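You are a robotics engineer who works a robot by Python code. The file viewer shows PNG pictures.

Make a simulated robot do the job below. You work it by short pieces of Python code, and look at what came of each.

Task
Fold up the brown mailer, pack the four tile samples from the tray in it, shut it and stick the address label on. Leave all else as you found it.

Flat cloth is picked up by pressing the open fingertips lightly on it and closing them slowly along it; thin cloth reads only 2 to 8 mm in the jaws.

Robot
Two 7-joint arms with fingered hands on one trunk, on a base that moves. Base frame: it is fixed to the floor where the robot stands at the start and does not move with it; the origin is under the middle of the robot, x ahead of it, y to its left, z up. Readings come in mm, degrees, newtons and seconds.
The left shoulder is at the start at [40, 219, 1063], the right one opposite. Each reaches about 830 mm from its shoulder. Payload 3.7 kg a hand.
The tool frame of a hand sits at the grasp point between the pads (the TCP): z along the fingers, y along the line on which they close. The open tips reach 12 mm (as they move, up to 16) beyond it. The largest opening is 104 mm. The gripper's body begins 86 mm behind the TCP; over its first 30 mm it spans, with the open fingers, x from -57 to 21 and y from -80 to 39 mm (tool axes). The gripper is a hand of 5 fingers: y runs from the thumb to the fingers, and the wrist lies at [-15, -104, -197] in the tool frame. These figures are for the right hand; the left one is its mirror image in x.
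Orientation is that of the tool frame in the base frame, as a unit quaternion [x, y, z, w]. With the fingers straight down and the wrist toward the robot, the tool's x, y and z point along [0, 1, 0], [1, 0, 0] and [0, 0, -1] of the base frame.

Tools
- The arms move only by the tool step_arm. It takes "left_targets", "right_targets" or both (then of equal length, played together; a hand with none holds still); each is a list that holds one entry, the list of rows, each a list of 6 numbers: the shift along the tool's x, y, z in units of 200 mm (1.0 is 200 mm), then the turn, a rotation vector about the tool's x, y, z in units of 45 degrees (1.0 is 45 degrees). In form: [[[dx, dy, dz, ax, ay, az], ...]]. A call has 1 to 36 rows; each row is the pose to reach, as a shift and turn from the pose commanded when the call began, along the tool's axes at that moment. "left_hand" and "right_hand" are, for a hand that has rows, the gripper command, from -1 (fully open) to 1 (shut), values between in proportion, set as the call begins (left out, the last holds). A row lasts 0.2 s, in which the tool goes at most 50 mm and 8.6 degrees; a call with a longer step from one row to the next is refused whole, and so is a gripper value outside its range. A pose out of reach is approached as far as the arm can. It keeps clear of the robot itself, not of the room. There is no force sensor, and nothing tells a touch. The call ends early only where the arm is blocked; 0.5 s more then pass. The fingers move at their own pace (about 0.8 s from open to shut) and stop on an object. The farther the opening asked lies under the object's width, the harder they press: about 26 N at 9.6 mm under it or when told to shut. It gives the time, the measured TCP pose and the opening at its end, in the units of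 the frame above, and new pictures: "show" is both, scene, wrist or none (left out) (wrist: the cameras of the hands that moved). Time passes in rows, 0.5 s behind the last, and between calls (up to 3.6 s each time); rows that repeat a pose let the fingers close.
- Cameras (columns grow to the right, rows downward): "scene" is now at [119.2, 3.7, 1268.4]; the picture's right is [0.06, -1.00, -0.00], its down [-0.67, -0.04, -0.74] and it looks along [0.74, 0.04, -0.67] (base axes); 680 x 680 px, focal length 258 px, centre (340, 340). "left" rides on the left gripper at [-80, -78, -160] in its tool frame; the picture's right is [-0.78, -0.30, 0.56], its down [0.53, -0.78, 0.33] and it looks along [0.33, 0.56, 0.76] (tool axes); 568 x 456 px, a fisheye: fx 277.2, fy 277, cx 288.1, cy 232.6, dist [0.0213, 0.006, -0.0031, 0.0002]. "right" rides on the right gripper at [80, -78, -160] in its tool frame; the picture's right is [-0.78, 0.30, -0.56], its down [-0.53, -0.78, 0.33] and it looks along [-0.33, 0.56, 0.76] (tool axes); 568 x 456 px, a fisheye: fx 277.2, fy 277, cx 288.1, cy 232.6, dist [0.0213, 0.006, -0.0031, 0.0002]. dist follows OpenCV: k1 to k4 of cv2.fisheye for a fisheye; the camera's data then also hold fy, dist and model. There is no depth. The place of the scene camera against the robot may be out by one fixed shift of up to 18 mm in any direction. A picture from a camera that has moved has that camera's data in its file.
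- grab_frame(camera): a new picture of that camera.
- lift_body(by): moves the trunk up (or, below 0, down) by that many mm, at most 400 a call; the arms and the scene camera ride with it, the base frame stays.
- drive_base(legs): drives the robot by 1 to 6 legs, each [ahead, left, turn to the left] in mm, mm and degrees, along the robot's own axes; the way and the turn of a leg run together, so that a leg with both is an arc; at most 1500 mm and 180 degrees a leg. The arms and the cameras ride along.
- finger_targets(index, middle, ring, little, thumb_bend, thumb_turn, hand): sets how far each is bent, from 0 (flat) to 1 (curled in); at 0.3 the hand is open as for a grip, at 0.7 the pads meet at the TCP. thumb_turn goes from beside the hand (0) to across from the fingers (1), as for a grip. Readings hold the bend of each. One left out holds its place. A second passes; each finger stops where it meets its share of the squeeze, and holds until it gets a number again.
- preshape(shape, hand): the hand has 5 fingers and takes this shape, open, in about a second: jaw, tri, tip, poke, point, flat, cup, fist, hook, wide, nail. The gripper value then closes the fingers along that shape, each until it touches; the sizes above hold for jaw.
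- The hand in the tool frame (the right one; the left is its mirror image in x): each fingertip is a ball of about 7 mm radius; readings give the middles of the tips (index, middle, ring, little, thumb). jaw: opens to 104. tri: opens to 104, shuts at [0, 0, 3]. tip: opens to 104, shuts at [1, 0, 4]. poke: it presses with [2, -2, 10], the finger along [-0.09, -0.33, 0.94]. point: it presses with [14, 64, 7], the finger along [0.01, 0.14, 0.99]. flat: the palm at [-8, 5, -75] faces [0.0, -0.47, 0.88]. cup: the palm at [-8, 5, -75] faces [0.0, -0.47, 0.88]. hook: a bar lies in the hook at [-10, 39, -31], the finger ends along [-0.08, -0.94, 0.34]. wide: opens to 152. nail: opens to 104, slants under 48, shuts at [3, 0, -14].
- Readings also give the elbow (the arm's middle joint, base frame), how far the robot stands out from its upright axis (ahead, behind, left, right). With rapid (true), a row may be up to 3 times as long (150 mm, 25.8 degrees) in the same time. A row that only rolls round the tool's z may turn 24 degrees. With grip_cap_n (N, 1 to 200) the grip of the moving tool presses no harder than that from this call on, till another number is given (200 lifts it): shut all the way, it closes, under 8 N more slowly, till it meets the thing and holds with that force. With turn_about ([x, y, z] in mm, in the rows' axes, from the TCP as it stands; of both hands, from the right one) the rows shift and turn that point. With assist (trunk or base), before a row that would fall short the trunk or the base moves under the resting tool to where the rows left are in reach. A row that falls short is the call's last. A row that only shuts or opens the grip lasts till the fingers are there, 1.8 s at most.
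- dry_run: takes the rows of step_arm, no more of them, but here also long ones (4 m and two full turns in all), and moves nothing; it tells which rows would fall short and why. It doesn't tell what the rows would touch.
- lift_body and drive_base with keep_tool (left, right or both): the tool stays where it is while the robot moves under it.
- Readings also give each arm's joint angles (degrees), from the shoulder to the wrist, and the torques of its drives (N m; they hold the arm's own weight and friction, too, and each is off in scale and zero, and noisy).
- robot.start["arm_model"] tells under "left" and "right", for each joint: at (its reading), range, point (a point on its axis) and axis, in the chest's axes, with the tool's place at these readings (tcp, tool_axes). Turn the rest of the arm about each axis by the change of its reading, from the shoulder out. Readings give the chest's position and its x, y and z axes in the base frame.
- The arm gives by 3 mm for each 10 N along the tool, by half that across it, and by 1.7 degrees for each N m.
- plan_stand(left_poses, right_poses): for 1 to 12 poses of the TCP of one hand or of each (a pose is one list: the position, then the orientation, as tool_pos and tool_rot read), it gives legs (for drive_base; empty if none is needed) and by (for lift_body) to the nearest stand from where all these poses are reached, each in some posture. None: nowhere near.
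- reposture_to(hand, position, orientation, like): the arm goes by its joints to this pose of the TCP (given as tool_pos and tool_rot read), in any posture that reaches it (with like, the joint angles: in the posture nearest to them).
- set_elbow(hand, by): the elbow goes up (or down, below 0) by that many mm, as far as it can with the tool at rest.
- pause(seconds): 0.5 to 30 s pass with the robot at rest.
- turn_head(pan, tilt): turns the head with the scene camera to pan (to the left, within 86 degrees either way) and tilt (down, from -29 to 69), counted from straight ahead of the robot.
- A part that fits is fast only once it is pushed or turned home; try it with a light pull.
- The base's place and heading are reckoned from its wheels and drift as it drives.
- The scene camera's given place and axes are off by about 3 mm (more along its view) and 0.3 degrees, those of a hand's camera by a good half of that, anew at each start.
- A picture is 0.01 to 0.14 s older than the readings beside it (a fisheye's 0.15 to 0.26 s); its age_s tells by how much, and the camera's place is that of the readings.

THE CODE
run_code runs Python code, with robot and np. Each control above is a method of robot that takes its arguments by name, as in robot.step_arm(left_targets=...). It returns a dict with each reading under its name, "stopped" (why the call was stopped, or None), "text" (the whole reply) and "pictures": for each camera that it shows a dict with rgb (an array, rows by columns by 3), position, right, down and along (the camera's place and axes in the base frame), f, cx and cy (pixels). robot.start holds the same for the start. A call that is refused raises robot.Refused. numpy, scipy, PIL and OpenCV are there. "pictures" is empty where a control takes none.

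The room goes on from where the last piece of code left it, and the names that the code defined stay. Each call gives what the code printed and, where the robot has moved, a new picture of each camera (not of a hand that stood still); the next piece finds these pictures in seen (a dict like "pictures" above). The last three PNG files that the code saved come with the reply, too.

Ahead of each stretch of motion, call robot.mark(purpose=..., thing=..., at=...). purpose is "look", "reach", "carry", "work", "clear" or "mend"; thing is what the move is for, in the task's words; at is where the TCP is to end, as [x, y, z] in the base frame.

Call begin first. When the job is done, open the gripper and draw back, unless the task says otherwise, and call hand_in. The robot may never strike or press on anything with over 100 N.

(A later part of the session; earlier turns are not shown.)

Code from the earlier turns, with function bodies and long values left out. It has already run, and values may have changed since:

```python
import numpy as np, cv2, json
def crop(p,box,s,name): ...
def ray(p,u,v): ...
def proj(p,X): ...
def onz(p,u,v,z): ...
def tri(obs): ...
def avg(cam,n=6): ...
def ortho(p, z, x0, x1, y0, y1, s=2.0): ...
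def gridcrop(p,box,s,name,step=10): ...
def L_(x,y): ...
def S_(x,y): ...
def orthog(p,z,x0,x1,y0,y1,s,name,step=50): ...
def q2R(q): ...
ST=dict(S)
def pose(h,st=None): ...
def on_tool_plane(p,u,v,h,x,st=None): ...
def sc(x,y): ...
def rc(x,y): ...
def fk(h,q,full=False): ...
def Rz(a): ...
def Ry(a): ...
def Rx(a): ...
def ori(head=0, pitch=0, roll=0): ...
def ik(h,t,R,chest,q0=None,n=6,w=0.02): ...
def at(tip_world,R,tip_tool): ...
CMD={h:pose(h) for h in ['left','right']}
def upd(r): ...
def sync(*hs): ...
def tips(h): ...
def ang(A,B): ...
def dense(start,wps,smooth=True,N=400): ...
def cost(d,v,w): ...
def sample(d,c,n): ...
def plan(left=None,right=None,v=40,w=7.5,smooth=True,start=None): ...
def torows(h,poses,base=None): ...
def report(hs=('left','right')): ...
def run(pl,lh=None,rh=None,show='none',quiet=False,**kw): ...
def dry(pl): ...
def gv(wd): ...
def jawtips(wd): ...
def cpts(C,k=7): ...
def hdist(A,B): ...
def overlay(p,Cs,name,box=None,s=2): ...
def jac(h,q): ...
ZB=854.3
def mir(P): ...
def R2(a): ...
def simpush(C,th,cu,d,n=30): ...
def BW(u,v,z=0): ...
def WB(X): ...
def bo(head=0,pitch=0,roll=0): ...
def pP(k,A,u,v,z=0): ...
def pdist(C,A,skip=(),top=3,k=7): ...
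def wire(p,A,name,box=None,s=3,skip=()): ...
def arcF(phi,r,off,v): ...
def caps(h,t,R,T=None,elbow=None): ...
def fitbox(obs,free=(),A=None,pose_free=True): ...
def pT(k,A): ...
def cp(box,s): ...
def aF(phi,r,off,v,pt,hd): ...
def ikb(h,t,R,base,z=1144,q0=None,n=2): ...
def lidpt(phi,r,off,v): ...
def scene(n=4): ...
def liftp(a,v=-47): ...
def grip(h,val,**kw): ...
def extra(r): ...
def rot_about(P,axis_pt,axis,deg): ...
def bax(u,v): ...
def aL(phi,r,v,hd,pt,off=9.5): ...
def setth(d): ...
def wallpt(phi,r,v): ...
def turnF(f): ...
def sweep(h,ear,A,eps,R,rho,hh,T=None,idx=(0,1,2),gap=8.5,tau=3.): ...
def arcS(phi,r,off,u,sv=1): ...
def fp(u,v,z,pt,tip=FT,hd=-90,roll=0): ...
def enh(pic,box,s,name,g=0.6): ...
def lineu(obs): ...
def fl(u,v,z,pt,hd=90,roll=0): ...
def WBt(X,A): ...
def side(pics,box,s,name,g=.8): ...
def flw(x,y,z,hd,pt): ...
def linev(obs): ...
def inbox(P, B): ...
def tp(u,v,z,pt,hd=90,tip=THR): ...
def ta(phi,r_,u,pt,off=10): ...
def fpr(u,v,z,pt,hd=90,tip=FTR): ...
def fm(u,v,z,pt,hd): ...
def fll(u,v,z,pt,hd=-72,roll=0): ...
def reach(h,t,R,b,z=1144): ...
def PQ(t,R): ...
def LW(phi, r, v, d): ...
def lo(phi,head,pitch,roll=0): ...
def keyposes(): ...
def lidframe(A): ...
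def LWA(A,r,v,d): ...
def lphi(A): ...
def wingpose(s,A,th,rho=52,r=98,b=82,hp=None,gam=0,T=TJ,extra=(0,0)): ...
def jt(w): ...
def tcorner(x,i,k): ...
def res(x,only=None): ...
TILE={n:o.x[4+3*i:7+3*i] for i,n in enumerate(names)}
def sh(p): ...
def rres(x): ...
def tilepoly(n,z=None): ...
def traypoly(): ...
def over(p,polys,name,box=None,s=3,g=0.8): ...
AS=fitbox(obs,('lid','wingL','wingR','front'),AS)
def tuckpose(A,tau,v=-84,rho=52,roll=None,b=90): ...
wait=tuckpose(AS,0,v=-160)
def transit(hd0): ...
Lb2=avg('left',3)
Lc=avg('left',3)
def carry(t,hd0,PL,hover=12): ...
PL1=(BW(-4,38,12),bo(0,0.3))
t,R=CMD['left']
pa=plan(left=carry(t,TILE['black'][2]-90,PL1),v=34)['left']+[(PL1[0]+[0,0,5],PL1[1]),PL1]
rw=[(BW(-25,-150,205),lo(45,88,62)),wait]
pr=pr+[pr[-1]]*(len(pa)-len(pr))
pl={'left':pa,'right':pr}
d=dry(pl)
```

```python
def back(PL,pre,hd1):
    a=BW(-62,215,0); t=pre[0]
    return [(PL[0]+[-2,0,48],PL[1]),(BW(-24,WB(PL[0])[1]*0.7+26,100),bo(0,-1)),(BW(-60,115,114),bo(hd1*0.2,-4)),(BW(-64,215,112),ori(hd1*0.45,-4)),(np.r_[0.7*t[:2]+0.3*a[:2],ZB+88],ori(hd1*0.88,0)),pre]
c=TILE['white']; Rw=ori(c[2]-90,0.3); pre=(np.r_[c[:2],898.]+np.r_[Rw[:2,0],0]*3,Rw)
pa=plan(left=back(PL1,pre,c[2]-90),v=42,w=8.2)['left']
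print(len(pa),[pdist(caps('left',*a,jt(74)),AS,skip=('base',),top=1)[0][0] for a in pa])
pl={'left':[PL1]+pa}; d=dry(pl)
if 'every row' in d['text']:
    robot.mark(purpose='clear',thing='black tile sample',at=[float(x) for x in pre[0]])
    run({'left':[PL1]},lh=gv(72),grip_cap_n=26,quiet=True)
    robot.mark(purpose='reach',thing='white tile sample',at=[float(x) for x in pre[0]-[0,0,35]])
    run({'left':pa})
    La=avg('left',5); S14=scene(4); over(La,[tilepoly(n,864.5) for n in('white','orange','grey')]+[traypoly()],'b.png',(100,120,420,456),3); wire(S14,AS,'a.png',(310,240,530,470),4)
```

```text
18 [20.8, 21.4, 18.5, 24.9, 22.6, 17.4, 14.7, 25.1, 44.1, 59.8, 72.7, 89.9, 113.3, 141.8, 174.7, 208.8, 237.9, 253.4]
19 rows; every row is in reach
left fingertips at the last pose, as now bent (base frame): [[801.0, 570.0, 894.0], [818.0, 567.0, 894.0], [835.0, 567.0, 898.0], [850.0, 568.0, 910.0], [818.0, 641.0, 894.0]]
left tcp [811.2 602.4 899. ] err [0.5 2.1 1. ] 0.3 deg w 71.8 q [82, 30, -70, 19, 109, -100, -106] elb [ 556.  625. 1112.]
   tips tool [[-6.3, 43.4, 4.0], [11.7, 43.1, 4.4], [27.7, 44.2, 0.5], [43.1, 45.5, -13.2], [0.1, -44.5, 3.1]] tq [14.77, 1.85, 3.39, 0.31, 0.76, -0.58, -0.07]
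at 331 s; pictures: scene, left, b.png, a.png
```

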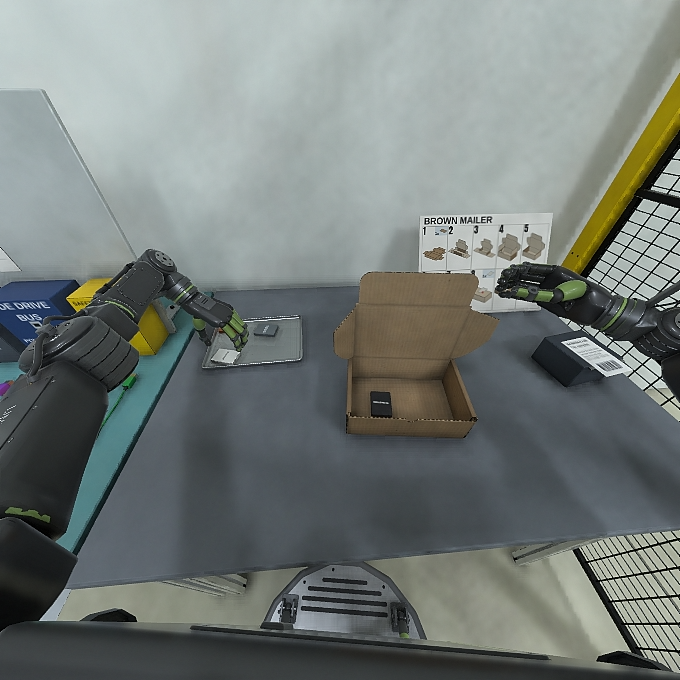

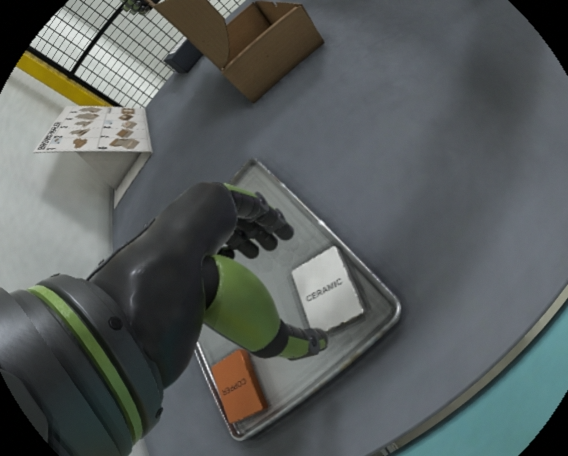

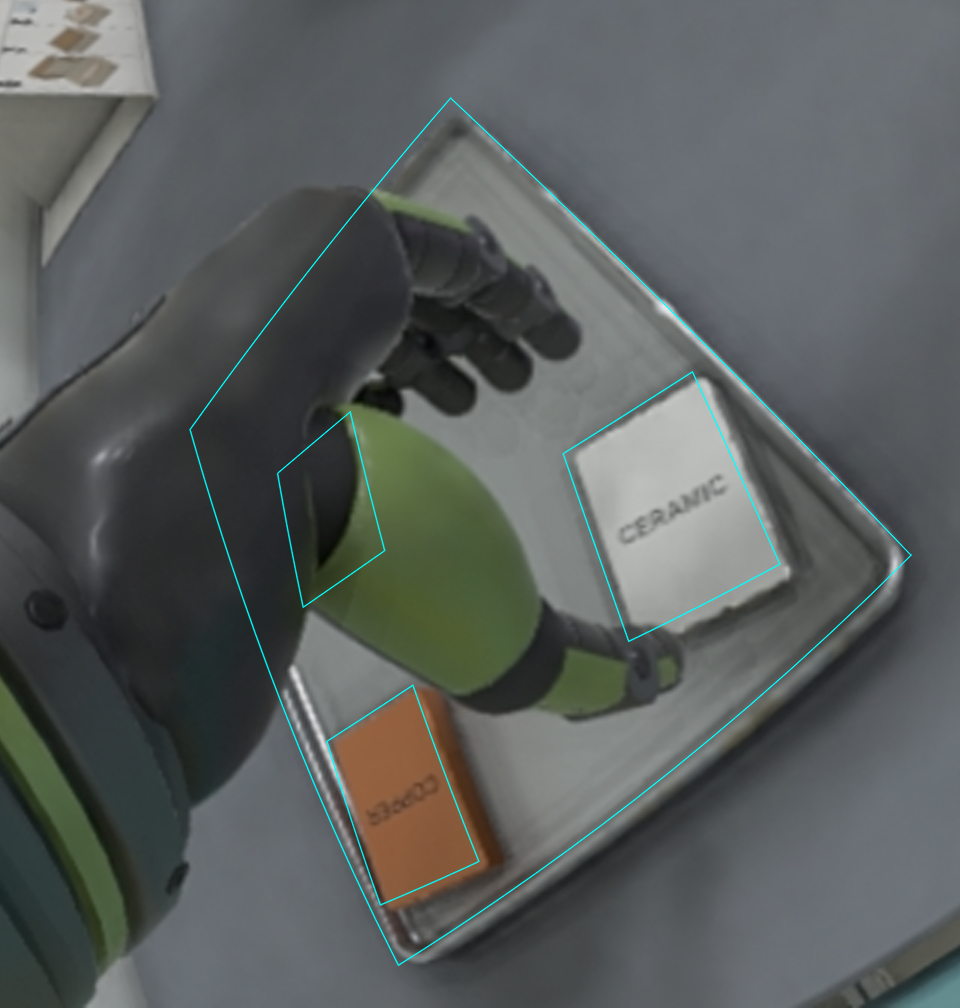

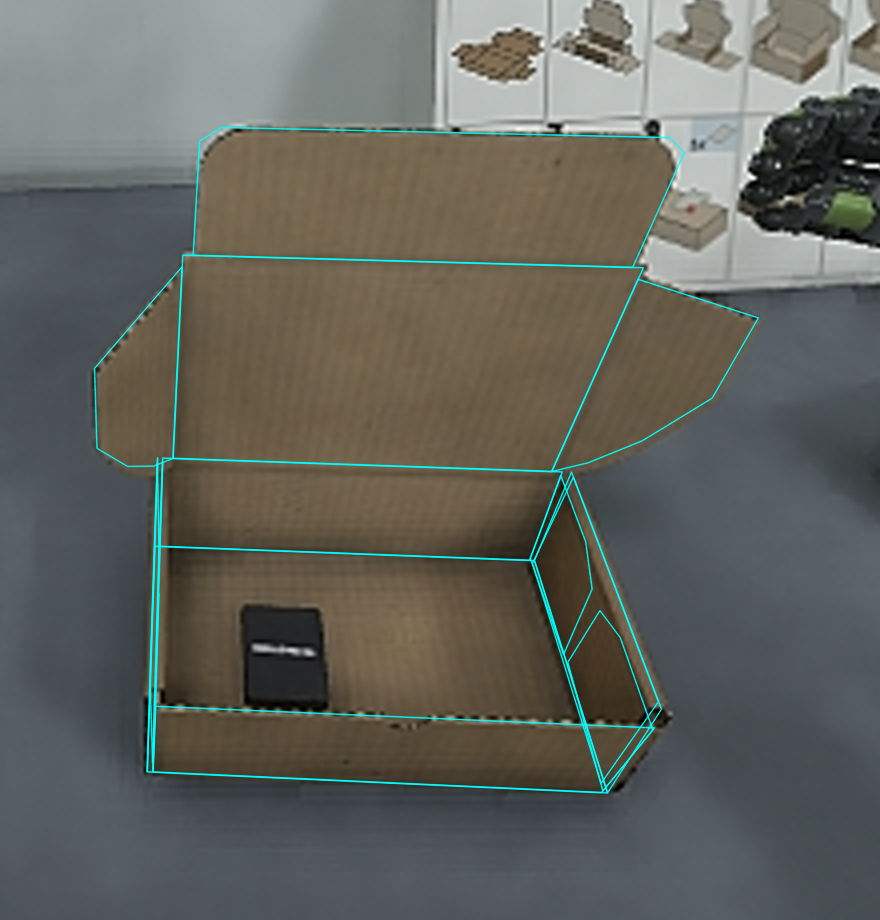

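```python
def loc3(p,b,a,c,z=864):
    b_,a_,c_=[onz(p,*px,z)[:2] for px in(b,a,c)]; e=a_-b_; e2=c_-b_
    y1=np.degrees(np.arctan2(e[1],e[0]))-90; y2=np.degrees(np.arctan2(e2[1],e2[0])); print('sides',np.linalg.norm(e).round(1),np.linalg.norm(e2).round(1),y1.round(1),y2.round(1))
    return np.r_[(a_+c_)/2,(y1+y2)/2]
TILE['white']=loc3(La,(335.5,245),(364,311.5),(290.3,271.7)); c=TILE['white']; print(c)
for px in[(349,343.3),(300,386.7),(378,313)]: print('rim foot',((onz(La,*px,856)[:2]-c[:2])@R2(c[2])).round(1))
enh(La,(195,335,290,445),9,'a.png',g=0.8)
Rw=ori(c[2]-90,0.3); g=(np.r_[c[:2],863.5]+np.r_[Rw[:2,0],0]*3+np.r_[Rw[:2,1],0]*1.5,Rw)
rows=[(g[0]+[0,0,h],Rw) for h in(24,12,4,1,0)]; print(dry({'left':rows+[(g[0]-[0,0,3],Rw)]})['text'][:200])
```

```text
sides 59.6 46.7 -8.4 -8.7
[806.01257829 604.24812646  -8.55419832]
rim foot [-1.  45.5]
rim foot [51.7 64.3]
rim foot [-30.7  33.9]
6 rows; left hand would fall short: row 4, 5, 6 (row 4: the arm is stretched; short by 4.0 mm and 0.0 degrees; the last pose is in reach with the trunk moved by -50.0 mm; with assist the robot looks for a place from which the rows are in reach)
left fingertips at the last pose, as now bent (base frame): [[796.0, 561.0, 856.0], [813.0, 559.0, 856.0], [830.0, 555.0, 860.0], [845.0, 552.0, 873.0], [815.0, 647.0, 857.0]]
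left hand would fall short: row 4, 5, 6 (row 4: the arm is stretched; short by 4.0 mm and 0.0 degrees; the last pose is in reach with the trunk moved by -50.0 mm; with assist the robot looks for a pla
at 331 s; pictures: scene, a.png
```

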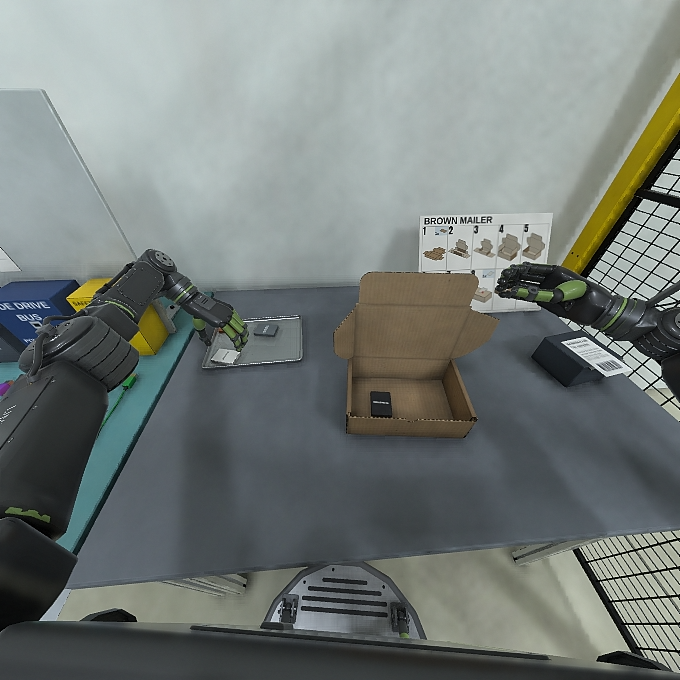

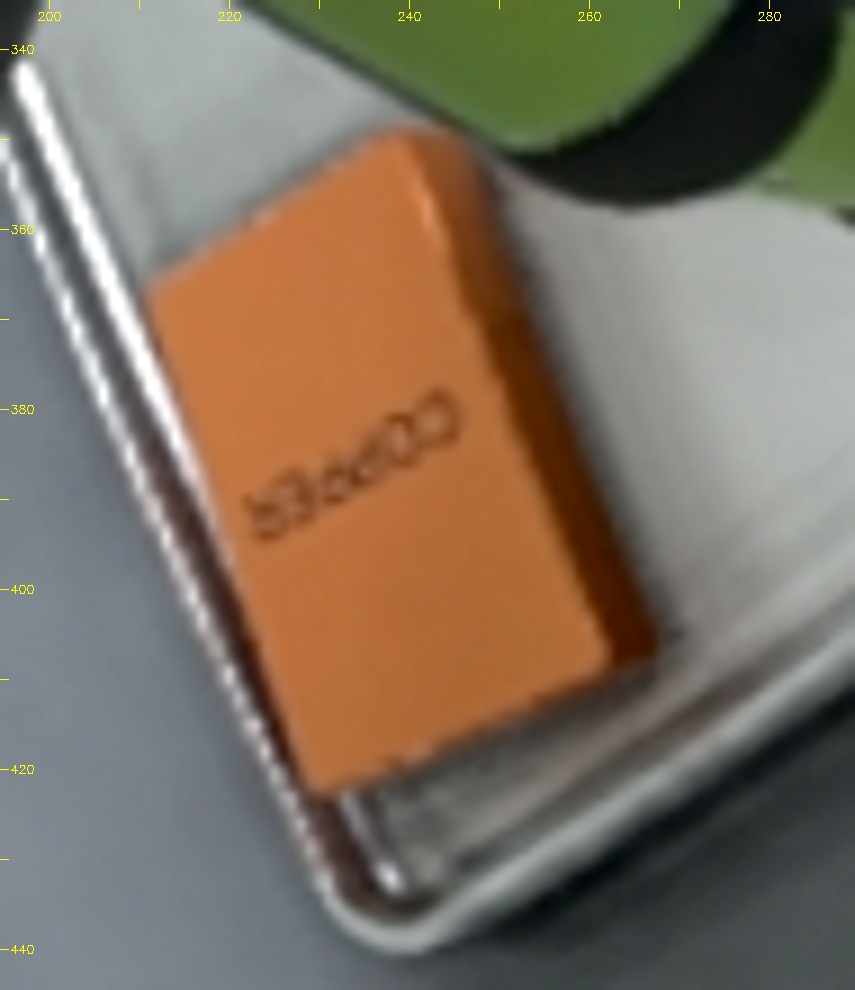

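```python
Rw=ori(c[2]-90,0.3,3); g=(np.r_[c[:2],863.5]+np.r_[Rw[:2,0],0]*3+np.r_[Rw[:2,1],0]*2.5,Rw)
rows=[(g[0]+[0,0,h],Rw) for h in(24,12,4,1,0)]; d=dry({'left':rows+[(g[0]-[0,0,4],Rw)]})
if 'every row' in d['text']:
    robot.mark(purpose='reach',thing='white tile sample',at=[float(x) for x in g[0]])
    run({'left':rows}); print(tips('left').round(1))
    Lb=avg('left',3); over(Lb,[tilepoly('white',864)],'a.png',(220,190,380,380),5)
```

```text
6 rows; every row is in reach
left fingertips at the last pose, as now bent (base frame): [[796.0, 560.0, 855.0], [813.0, 558.0, 856.0], [830.0, 554.0, 861.0], [844.0, 551.0, 875.0], [815.0, 646.0, 856.0]]
left tcp [809.3 601.1 866.2] err [ 0.7 -0.2  2.7] 0.3 deg w 71.7 q [77, 34, -68, 25, 109, -95, -108] elb [ 543.  640. 1088.]
   tips tool [[-6.3, 43.4, 4.0], [11.7, 43.1, 4.4], [27.7, 44.2, 0.5], [43.1, 45.5, -13.2], [0.1, -44.5, 3.1]] tq [12.53, 2.91, 2.82, 0.07, 0.36, -0.41, -0.1]
[[796.9 559.  862.3]
 [814.7 556.7 862.8]
 [830.2 553.3 867.6]
 [844.5 550.  882. ]
 [816.1 645.  862.7]]
at 333 s; pictures: scene, left, a.png
```

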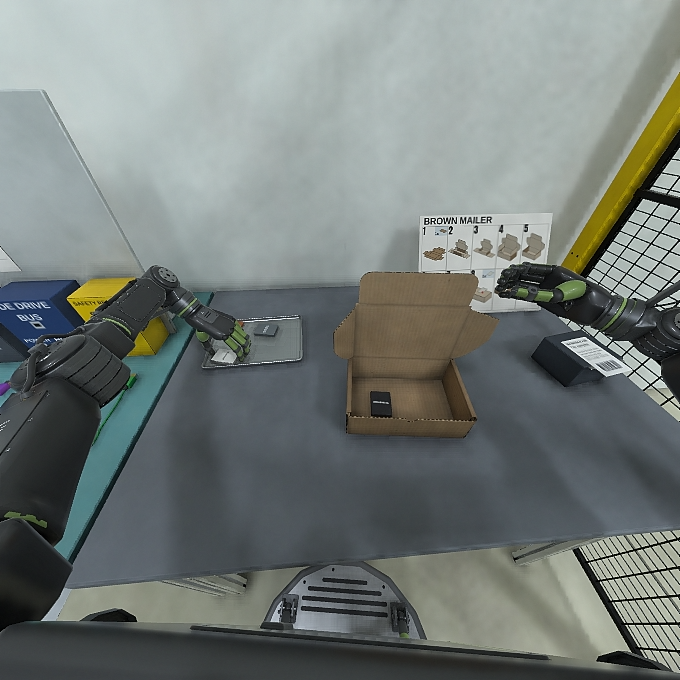

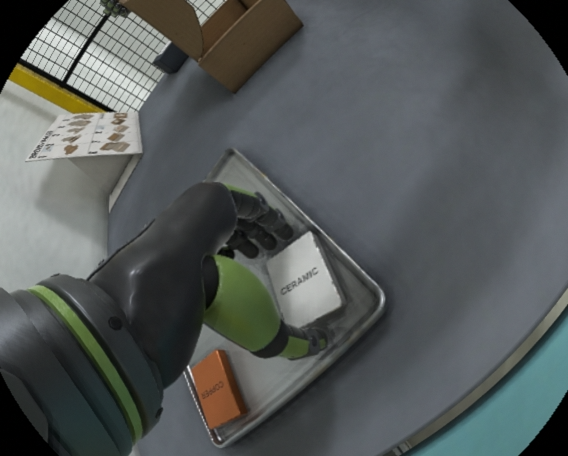

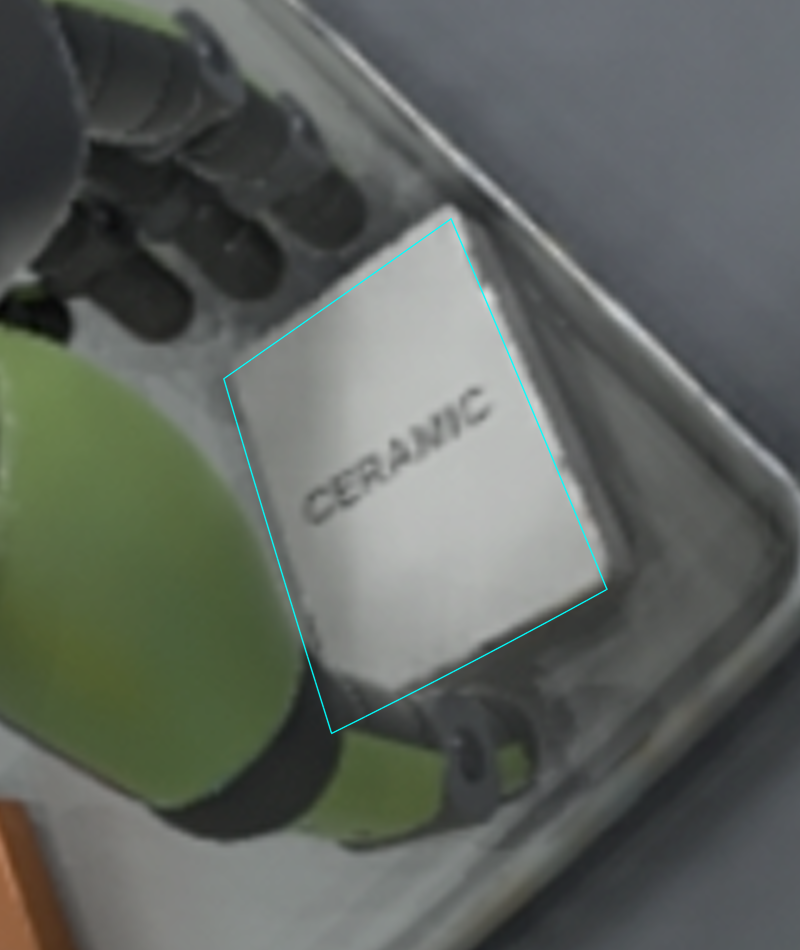

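```python
t,R=CMD['left']
run({'left':[(np.r_[t[:2],862.],R)]*4},lh=1,grip_cap_n=26); print(tips('left').round(1))
Lb2=avg('left',3); side([Lb,Lb2],(220,200,370,360),4,'a.png')
```

```text
left tcp [808.8 600.9 865.3] err [ 0.2 -0.4  3.3] 0.4 deg w 57.7 q [77, 33, -68, 25, 109, -95, -108] elb [ 543.  640. 1088.]
   tips tool [[-5.8, 35.5, 3.7], [11.0, 35.5, 4.3], [26.9, 26.9, 0.8], [43.0, 26.0, -11.9], [0.4, -41.4, 2.3]] tq [10.52, 2.46, 2.31, -0.88, -0.05, -0.37, -0.22]
[[798.  566.6 861.7]
 [814.6 564.1 862. ]
 [831.4 570.3 866.3]
 [846.8 569.1 879.8]
 [815.4 641.7 862.5]]
at 334 s; pictures: scene, left, _t.png, a.png
```

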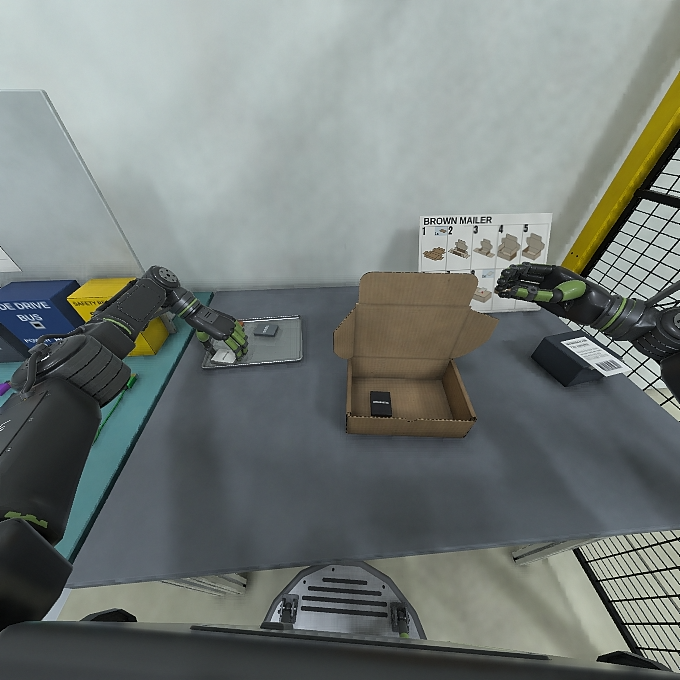

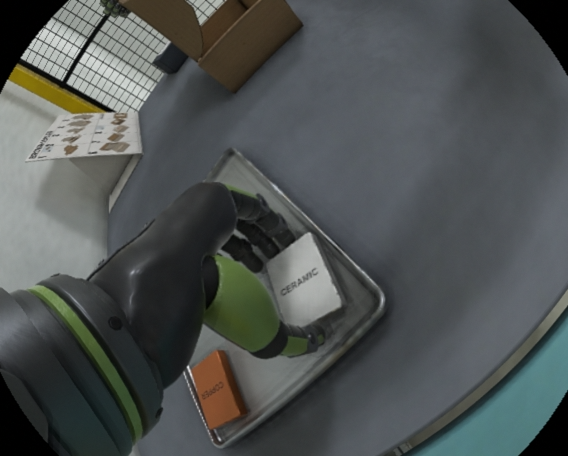

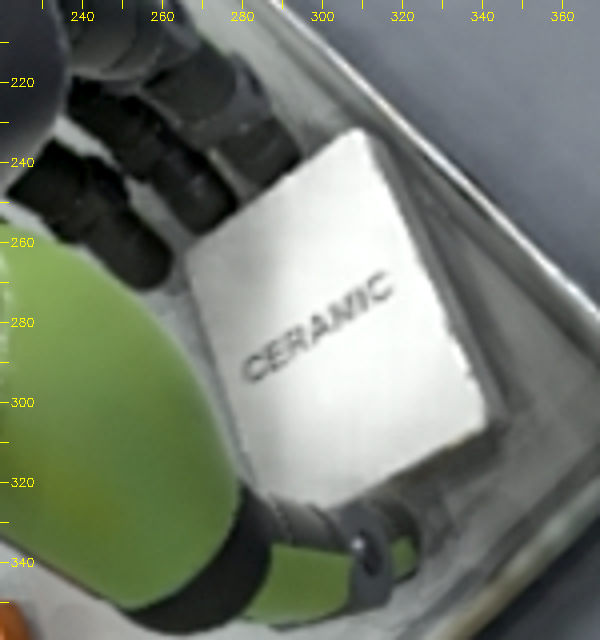

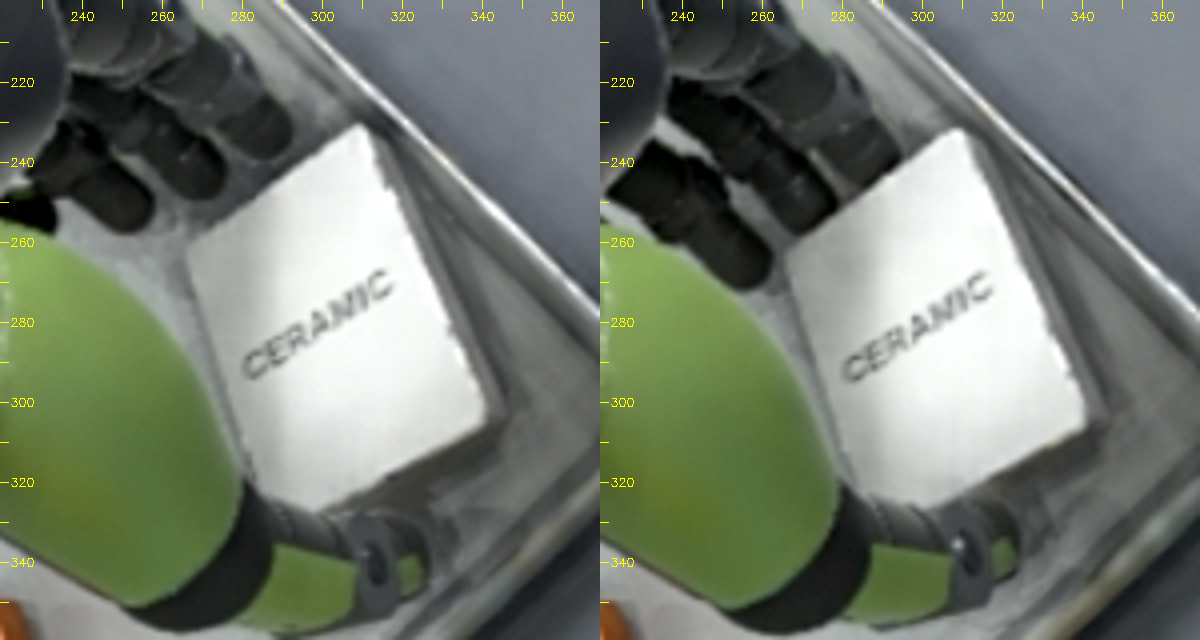

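```python
grip('left',1,grip_cap_n=26); report(['left']); print(tips('left').round(1))
Lb3=avg('left',3); side([Lb2,Lb3],(220,200,370,360),4,'a.png')
```

```text
left width 52.0 [[-5.8, 35.5, 3.7], [11.0, 35.5, 4.3], [28.7, 28.5, 0.4], [43.2, 31.4, -12.0], [1.2, -35.8, 2.8]] None
left tcp [807.3 602.6 865.5] err [-1.3  1.3  3.5] 0.2 deg w 52.0 q [77, 33, -68, 25, 109, -95, -108] elb [ 543.  640. 1088.]
   tips tool [[-5.8, 35.5, 3.7], [11.0, 35.5, 4.3], [28.7, 28.5, 0.4], [43.2, 31.4, -12.0], [1.2, -35.8, 2.8]] tq [10.57, 1.08, 2.2, -0.57, 0.34, -0.41, -0.2]
[[796.6 568.3 861.7]
 [813.2 565.8 862. ]
 [831.5 570.2 866.8]
 [844.8 565.4 879.9]
 [813.8 637.8 862.5]]
at 335 s; pictures: scene, left, _t.png, a.png
```

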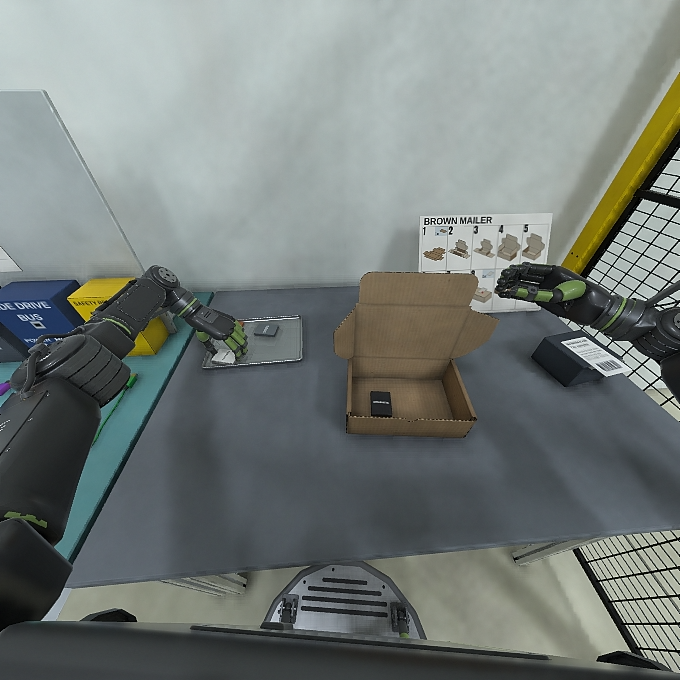

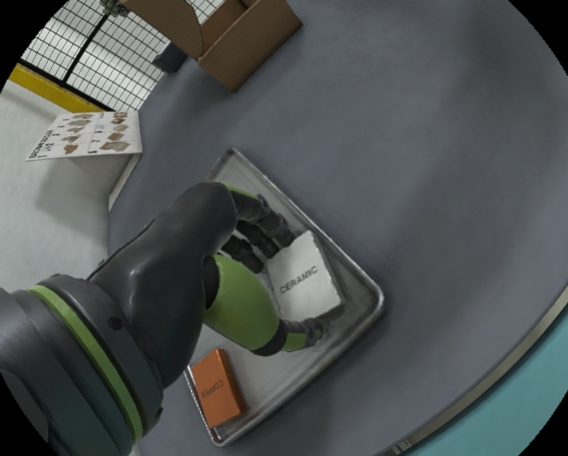

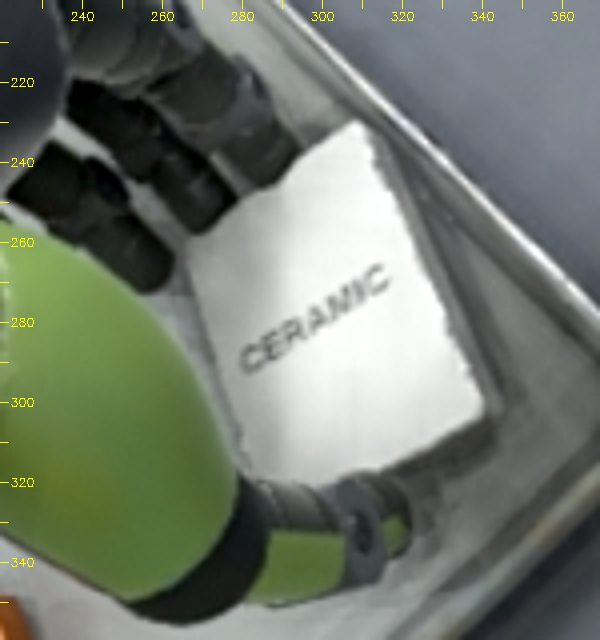

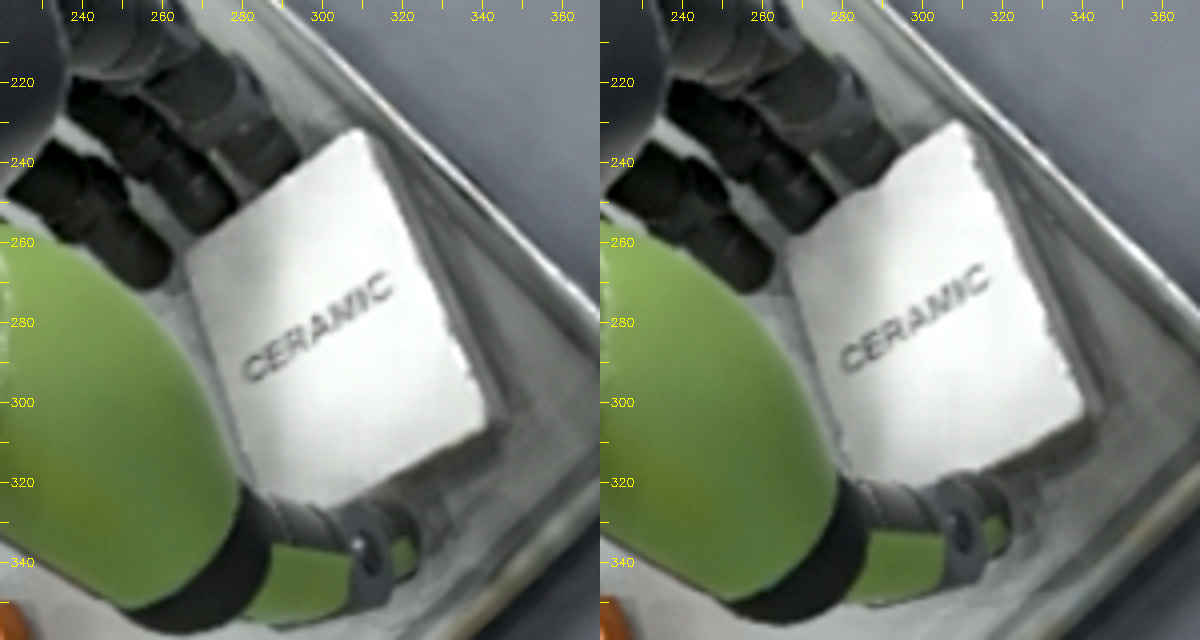

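```python
def span(): T=np.array(ST['left_fingertips']); return round((T[0,1]+T[1,1])/2-T[4,1],1)
print('black in box',WB(np.mean([onz(sh(S14),*px,864) for px in[(370.3,391),(390,392),(392,417),(371.3,416.5)]],0)).round(1))
PL2=(BW(-6,41,20.5),bo(0,0.3,3))
t,R=CMD['left']
robot.mark(purpose='carry',thing='white tile sample',at=[float(x) for x in PL2[0]])
run({'left':[(np.r_[t[:2],z],R) for z in(862,867,875,882)]},lh=1,grip_cap_n=6); print(span())
Lc=avg('left',3); side([Lb3,Lc],(220,200,370,360),4,'a.png')
t,R=CMD['left']; pa=plan(left=carry(t,TILE['white'][2]-90,PL2),v=36,w=7.8)['left']+[(PL2[0]+[0,0,5],PL2[1]),PL2]
print(len(pa),[pdist(caps('left',*a,jt(58)),AS,skip=('base',),top=1)[0][0] for a in pa]); d=dry({'left':pa})
```

```text
black in box [-9.  41.   9.7]
left tcp [809.2 602.2 881.7] err [ 0.6  0.9 -0.3] 0.4 deg w 55.2 q [78, 35, -67, 28, 108, -96, -106] elb [ 538.  649. 1094.]
   tips tool [[-6.1, 34.2, 3.9], [10.4, 33.8, 4.4], [27.0, 27.2, -0.1], [42.9, 28.6, -10.9], [0.2, -38.7, 2.9]] tq [15.09, 2.77, 4.16, 0.47, 0.89, -0.64, -0.07]
72.7
22 [252.8, 230.5, 200.3, 170.2, 140.9, 114.9, 93.1, 76.3, 62.3, 48.0, 30.8, 18.9, 15.9, 16.5, 21.1, 21.3, 22.0, 25.8, 24.5, 24.0, 23.8, 23.6]
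22 rows; every row is in reach
left fingertips at the last pose, as now bent (base frame): [[714.0, 193.0, 872.0], [714.0, 210.0, 873.0], [707.0, 226.0, 877.0], [709.0, 241.0, 890.0], [641.0, 199.0, 873.0]]
at 336 s; pictures: scene, left, _t.png, a.png
```

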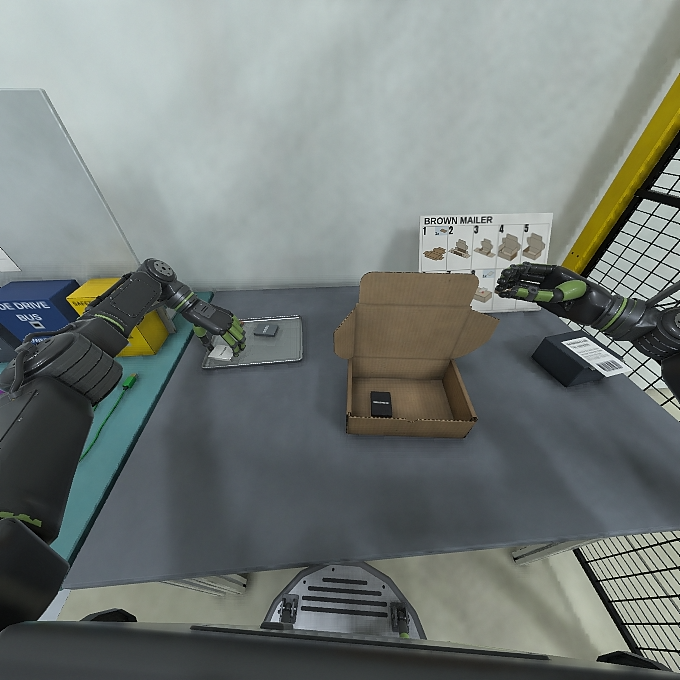

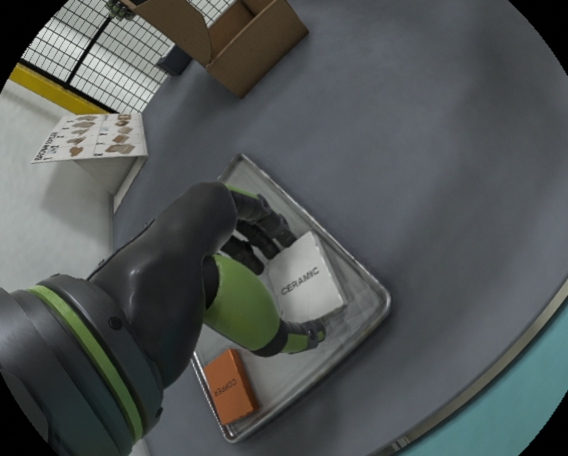

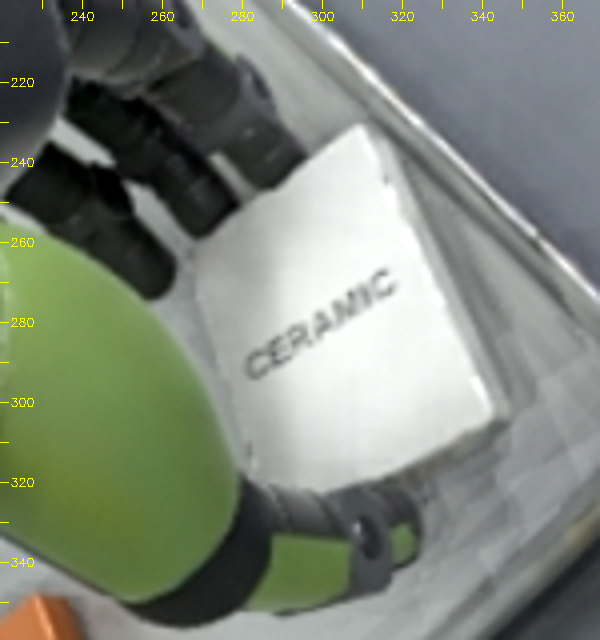

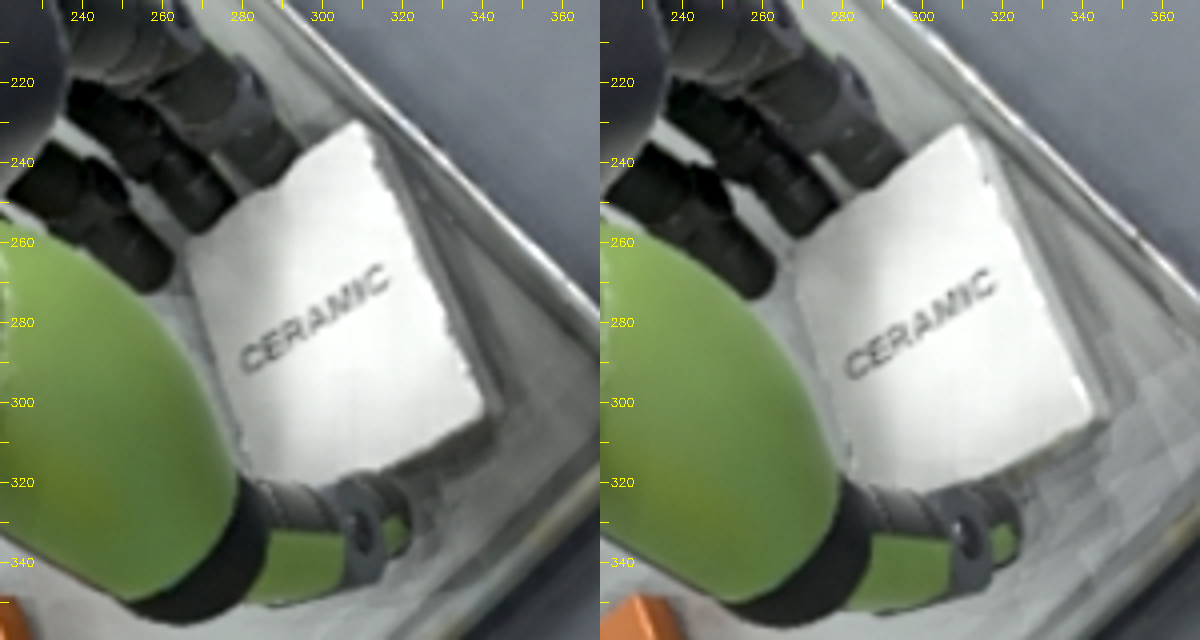

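```python
Lor=Lc
PL2=(BW(-6.5,43,20.5),bo(0,0.3,3))
pa=plan(left=carry(t,TILE['white'][2]-90,PL2),v=36,w=7.8)['left']+[(PL2[0]+[0,0,5],PL2[1]),PL2]
robot.mark(purpose='carry',thing='white tile sample',at=[float(x) for x in PL2[0]])
run({'left':pa}); print(span(),WB(tips('left')).round(1))
Ld=avg('left',3); S15=scene(6); enh(Ld,(220,200,400,380),4,'a.png',g=0.7); over(sh(S15),[tilepoly(n,864.5) for n in('orange','grey')]+[traypoly()],'b.png',(195,305,315,375),9)
```

```text
left tcp [679.3 199.8 876.2] err [0.  0.  1.4] 0.4 deg w 54.7 q [80, 7, -93, 103, 43, -94, 95] elb [ 587.  501. 1089.]
   tips tool [[-6.1, 34.2, 3.9], [9.4, 33.7, 3.0], [27.0, 27.2, -0.1], [42.9, 28.6, -10.9], [0.2, -38.9, 3.1]] tq [12.37, -0.42, 6.97, -0.31, -0.74, -0.55, -0.07]
72.8 [[ 27.7  37.   17.7]
 [ 27.3  52.4  19.4]
 [ 20.8  69.9  23.4]
 [ 22.3  85.2  34.9]
 [-45.4  43.6  18.8]]
at 341 s; pictures: scene, left, a.png, b.png
```

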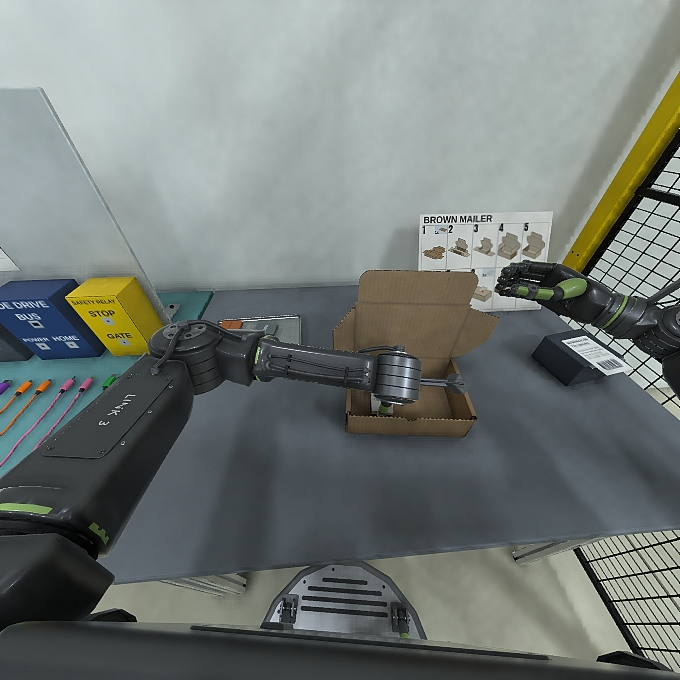

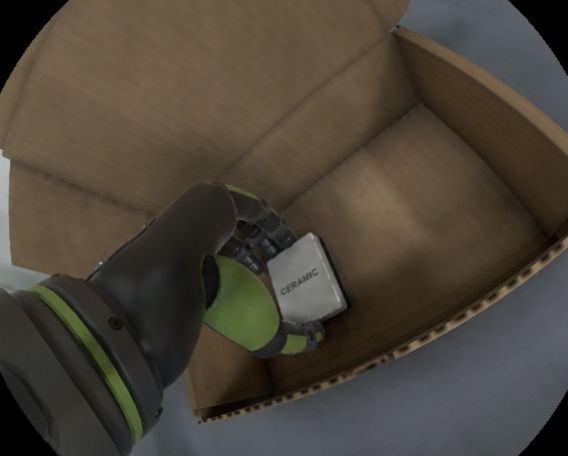

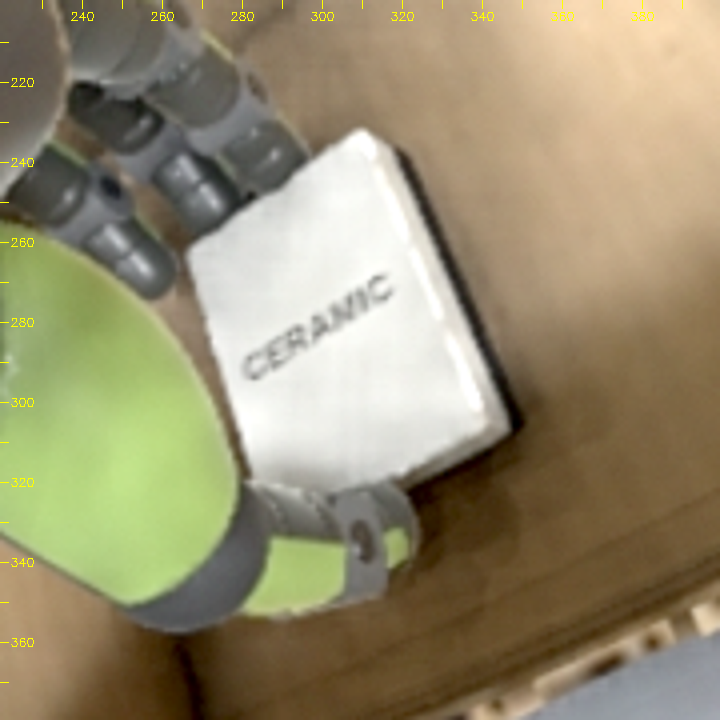

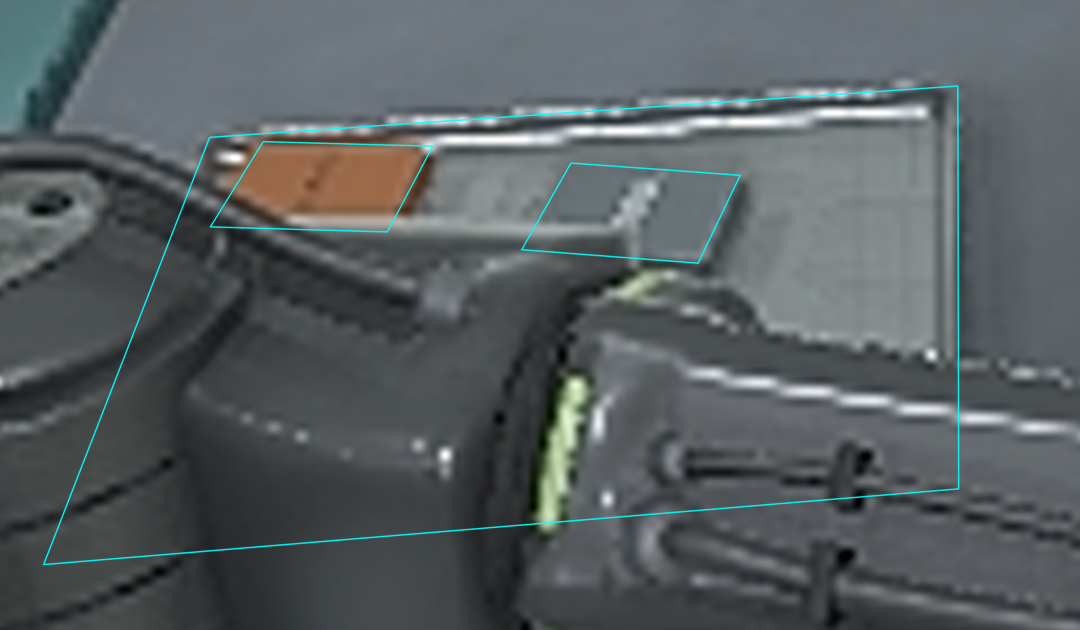

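```python
TILE['orange']=loc3(La,(238.5,348.7),(262,409),(210.5,366.5)); print(TILE['orange'])
c=TILE['grey']; Rg=ori(c[2],0.3); pre=(np.r_[c[:2],896.]+np.r_[Rg[:2,0],0]*9,Rg)
def back0(PL,pre):
    a=BW(-62,215,0); t=pre[0]; v0=WB(PL[0])[1]
    return [(PL[0]+[-2,0,48],PL[1]),(BW(-26,v0*0.7+26,102),bo(-2,-1)),(BW(-60,115,112),bo(-10,-4)),(BW(-64,215,112),ori(-20,-4)),(BW(-20,300,100),ori(-20,-2)),(np.r_[0.75*t[:2]+0.25*a[:2]+[0,20],ZB+72],ori(-9,0)),pre]
pa=plan(left=back0(PL2,pre),v=44,w=8.2)['left']
print(len(pa),[pdist(caps('left',*a,jt(72)),AS,skip=('base',),top=1)[0][:1] for a in pa])
d=dry({'left':pa})
```

```text
sides 60.7 44.0 1.0 -0.2
[9.28720880e+02 6.33935766e+02 4.10348483e-01]
16 [(20.1,), (19.7,), (21.8,), (19.5,), (17.0,), (30.8,), (56.6,), (86.8,), (116.9,), (141.0,), (126.9,), (116.4,), (118.8,), (131.6,), (148.8,), (159.8,)]
16 rows; every row is in reach
left fingertips at the last pose, as now bent (base frame): [[956.0, 526.0, 892.0], [957.0, 542.0, 892.0], [952.0, 560.0, 896.0], [955.0, 575.0, 908.0], [884.0, 538.0, 892.0]]
at 341 s; pictures: scene
```

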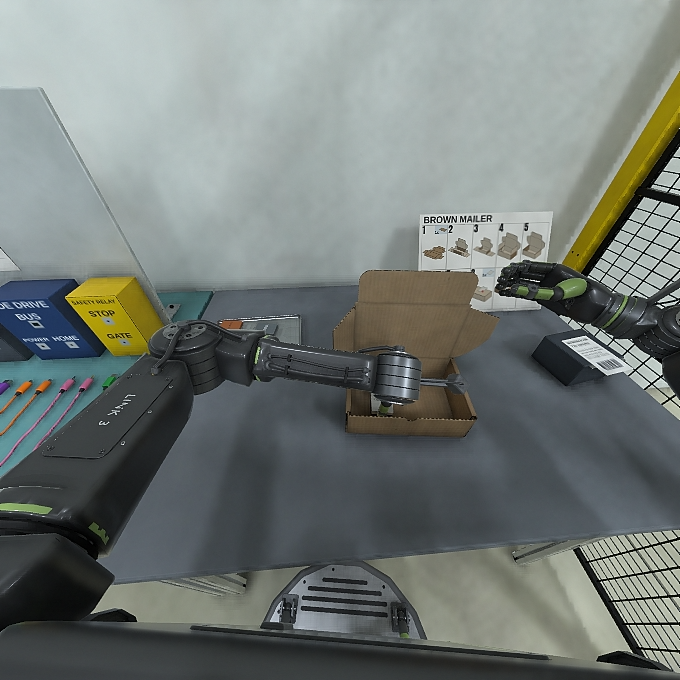

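```python
robot.mark(purpose='clear',thing='white tile sample',at=[float(x) for x in pre[0]])
run({'left':[PL2]},lh=gv(71),grip_cap_n=26,quiet=True)
robot.mark(purpose='reach',thing='grey tile sample',at=[float(x) for x in pre[0]-[0,0,32]])
run({'left':pa})
La=avg('left',5); over(La,[tilepoly(n,864.5) for n in('orange','grey')]+[traypoly()],'b.png',(100,120,420,400),3)
```

```text
left tcp [923.9 536.3 895.6] err [ 1.   2.9 -0.4] 0.5 deg w 70.5 q [78, 36, -76, 58, 65, -56, 22] elb [ 538.  649. 1093.]
   tips tool [[-5.5, 42.7, 4.1], [10.0, 43.2, 4.8], [28.1, 42.8, -0.1], [42.7, 45.6, -13.3], [0.2, -44.2, 2.6]] tq [14.94, 2.49, 5.91, 0.0, -0.23, 0.39, -0.07]
at 346 s; pictures: scene, left, b.png
```

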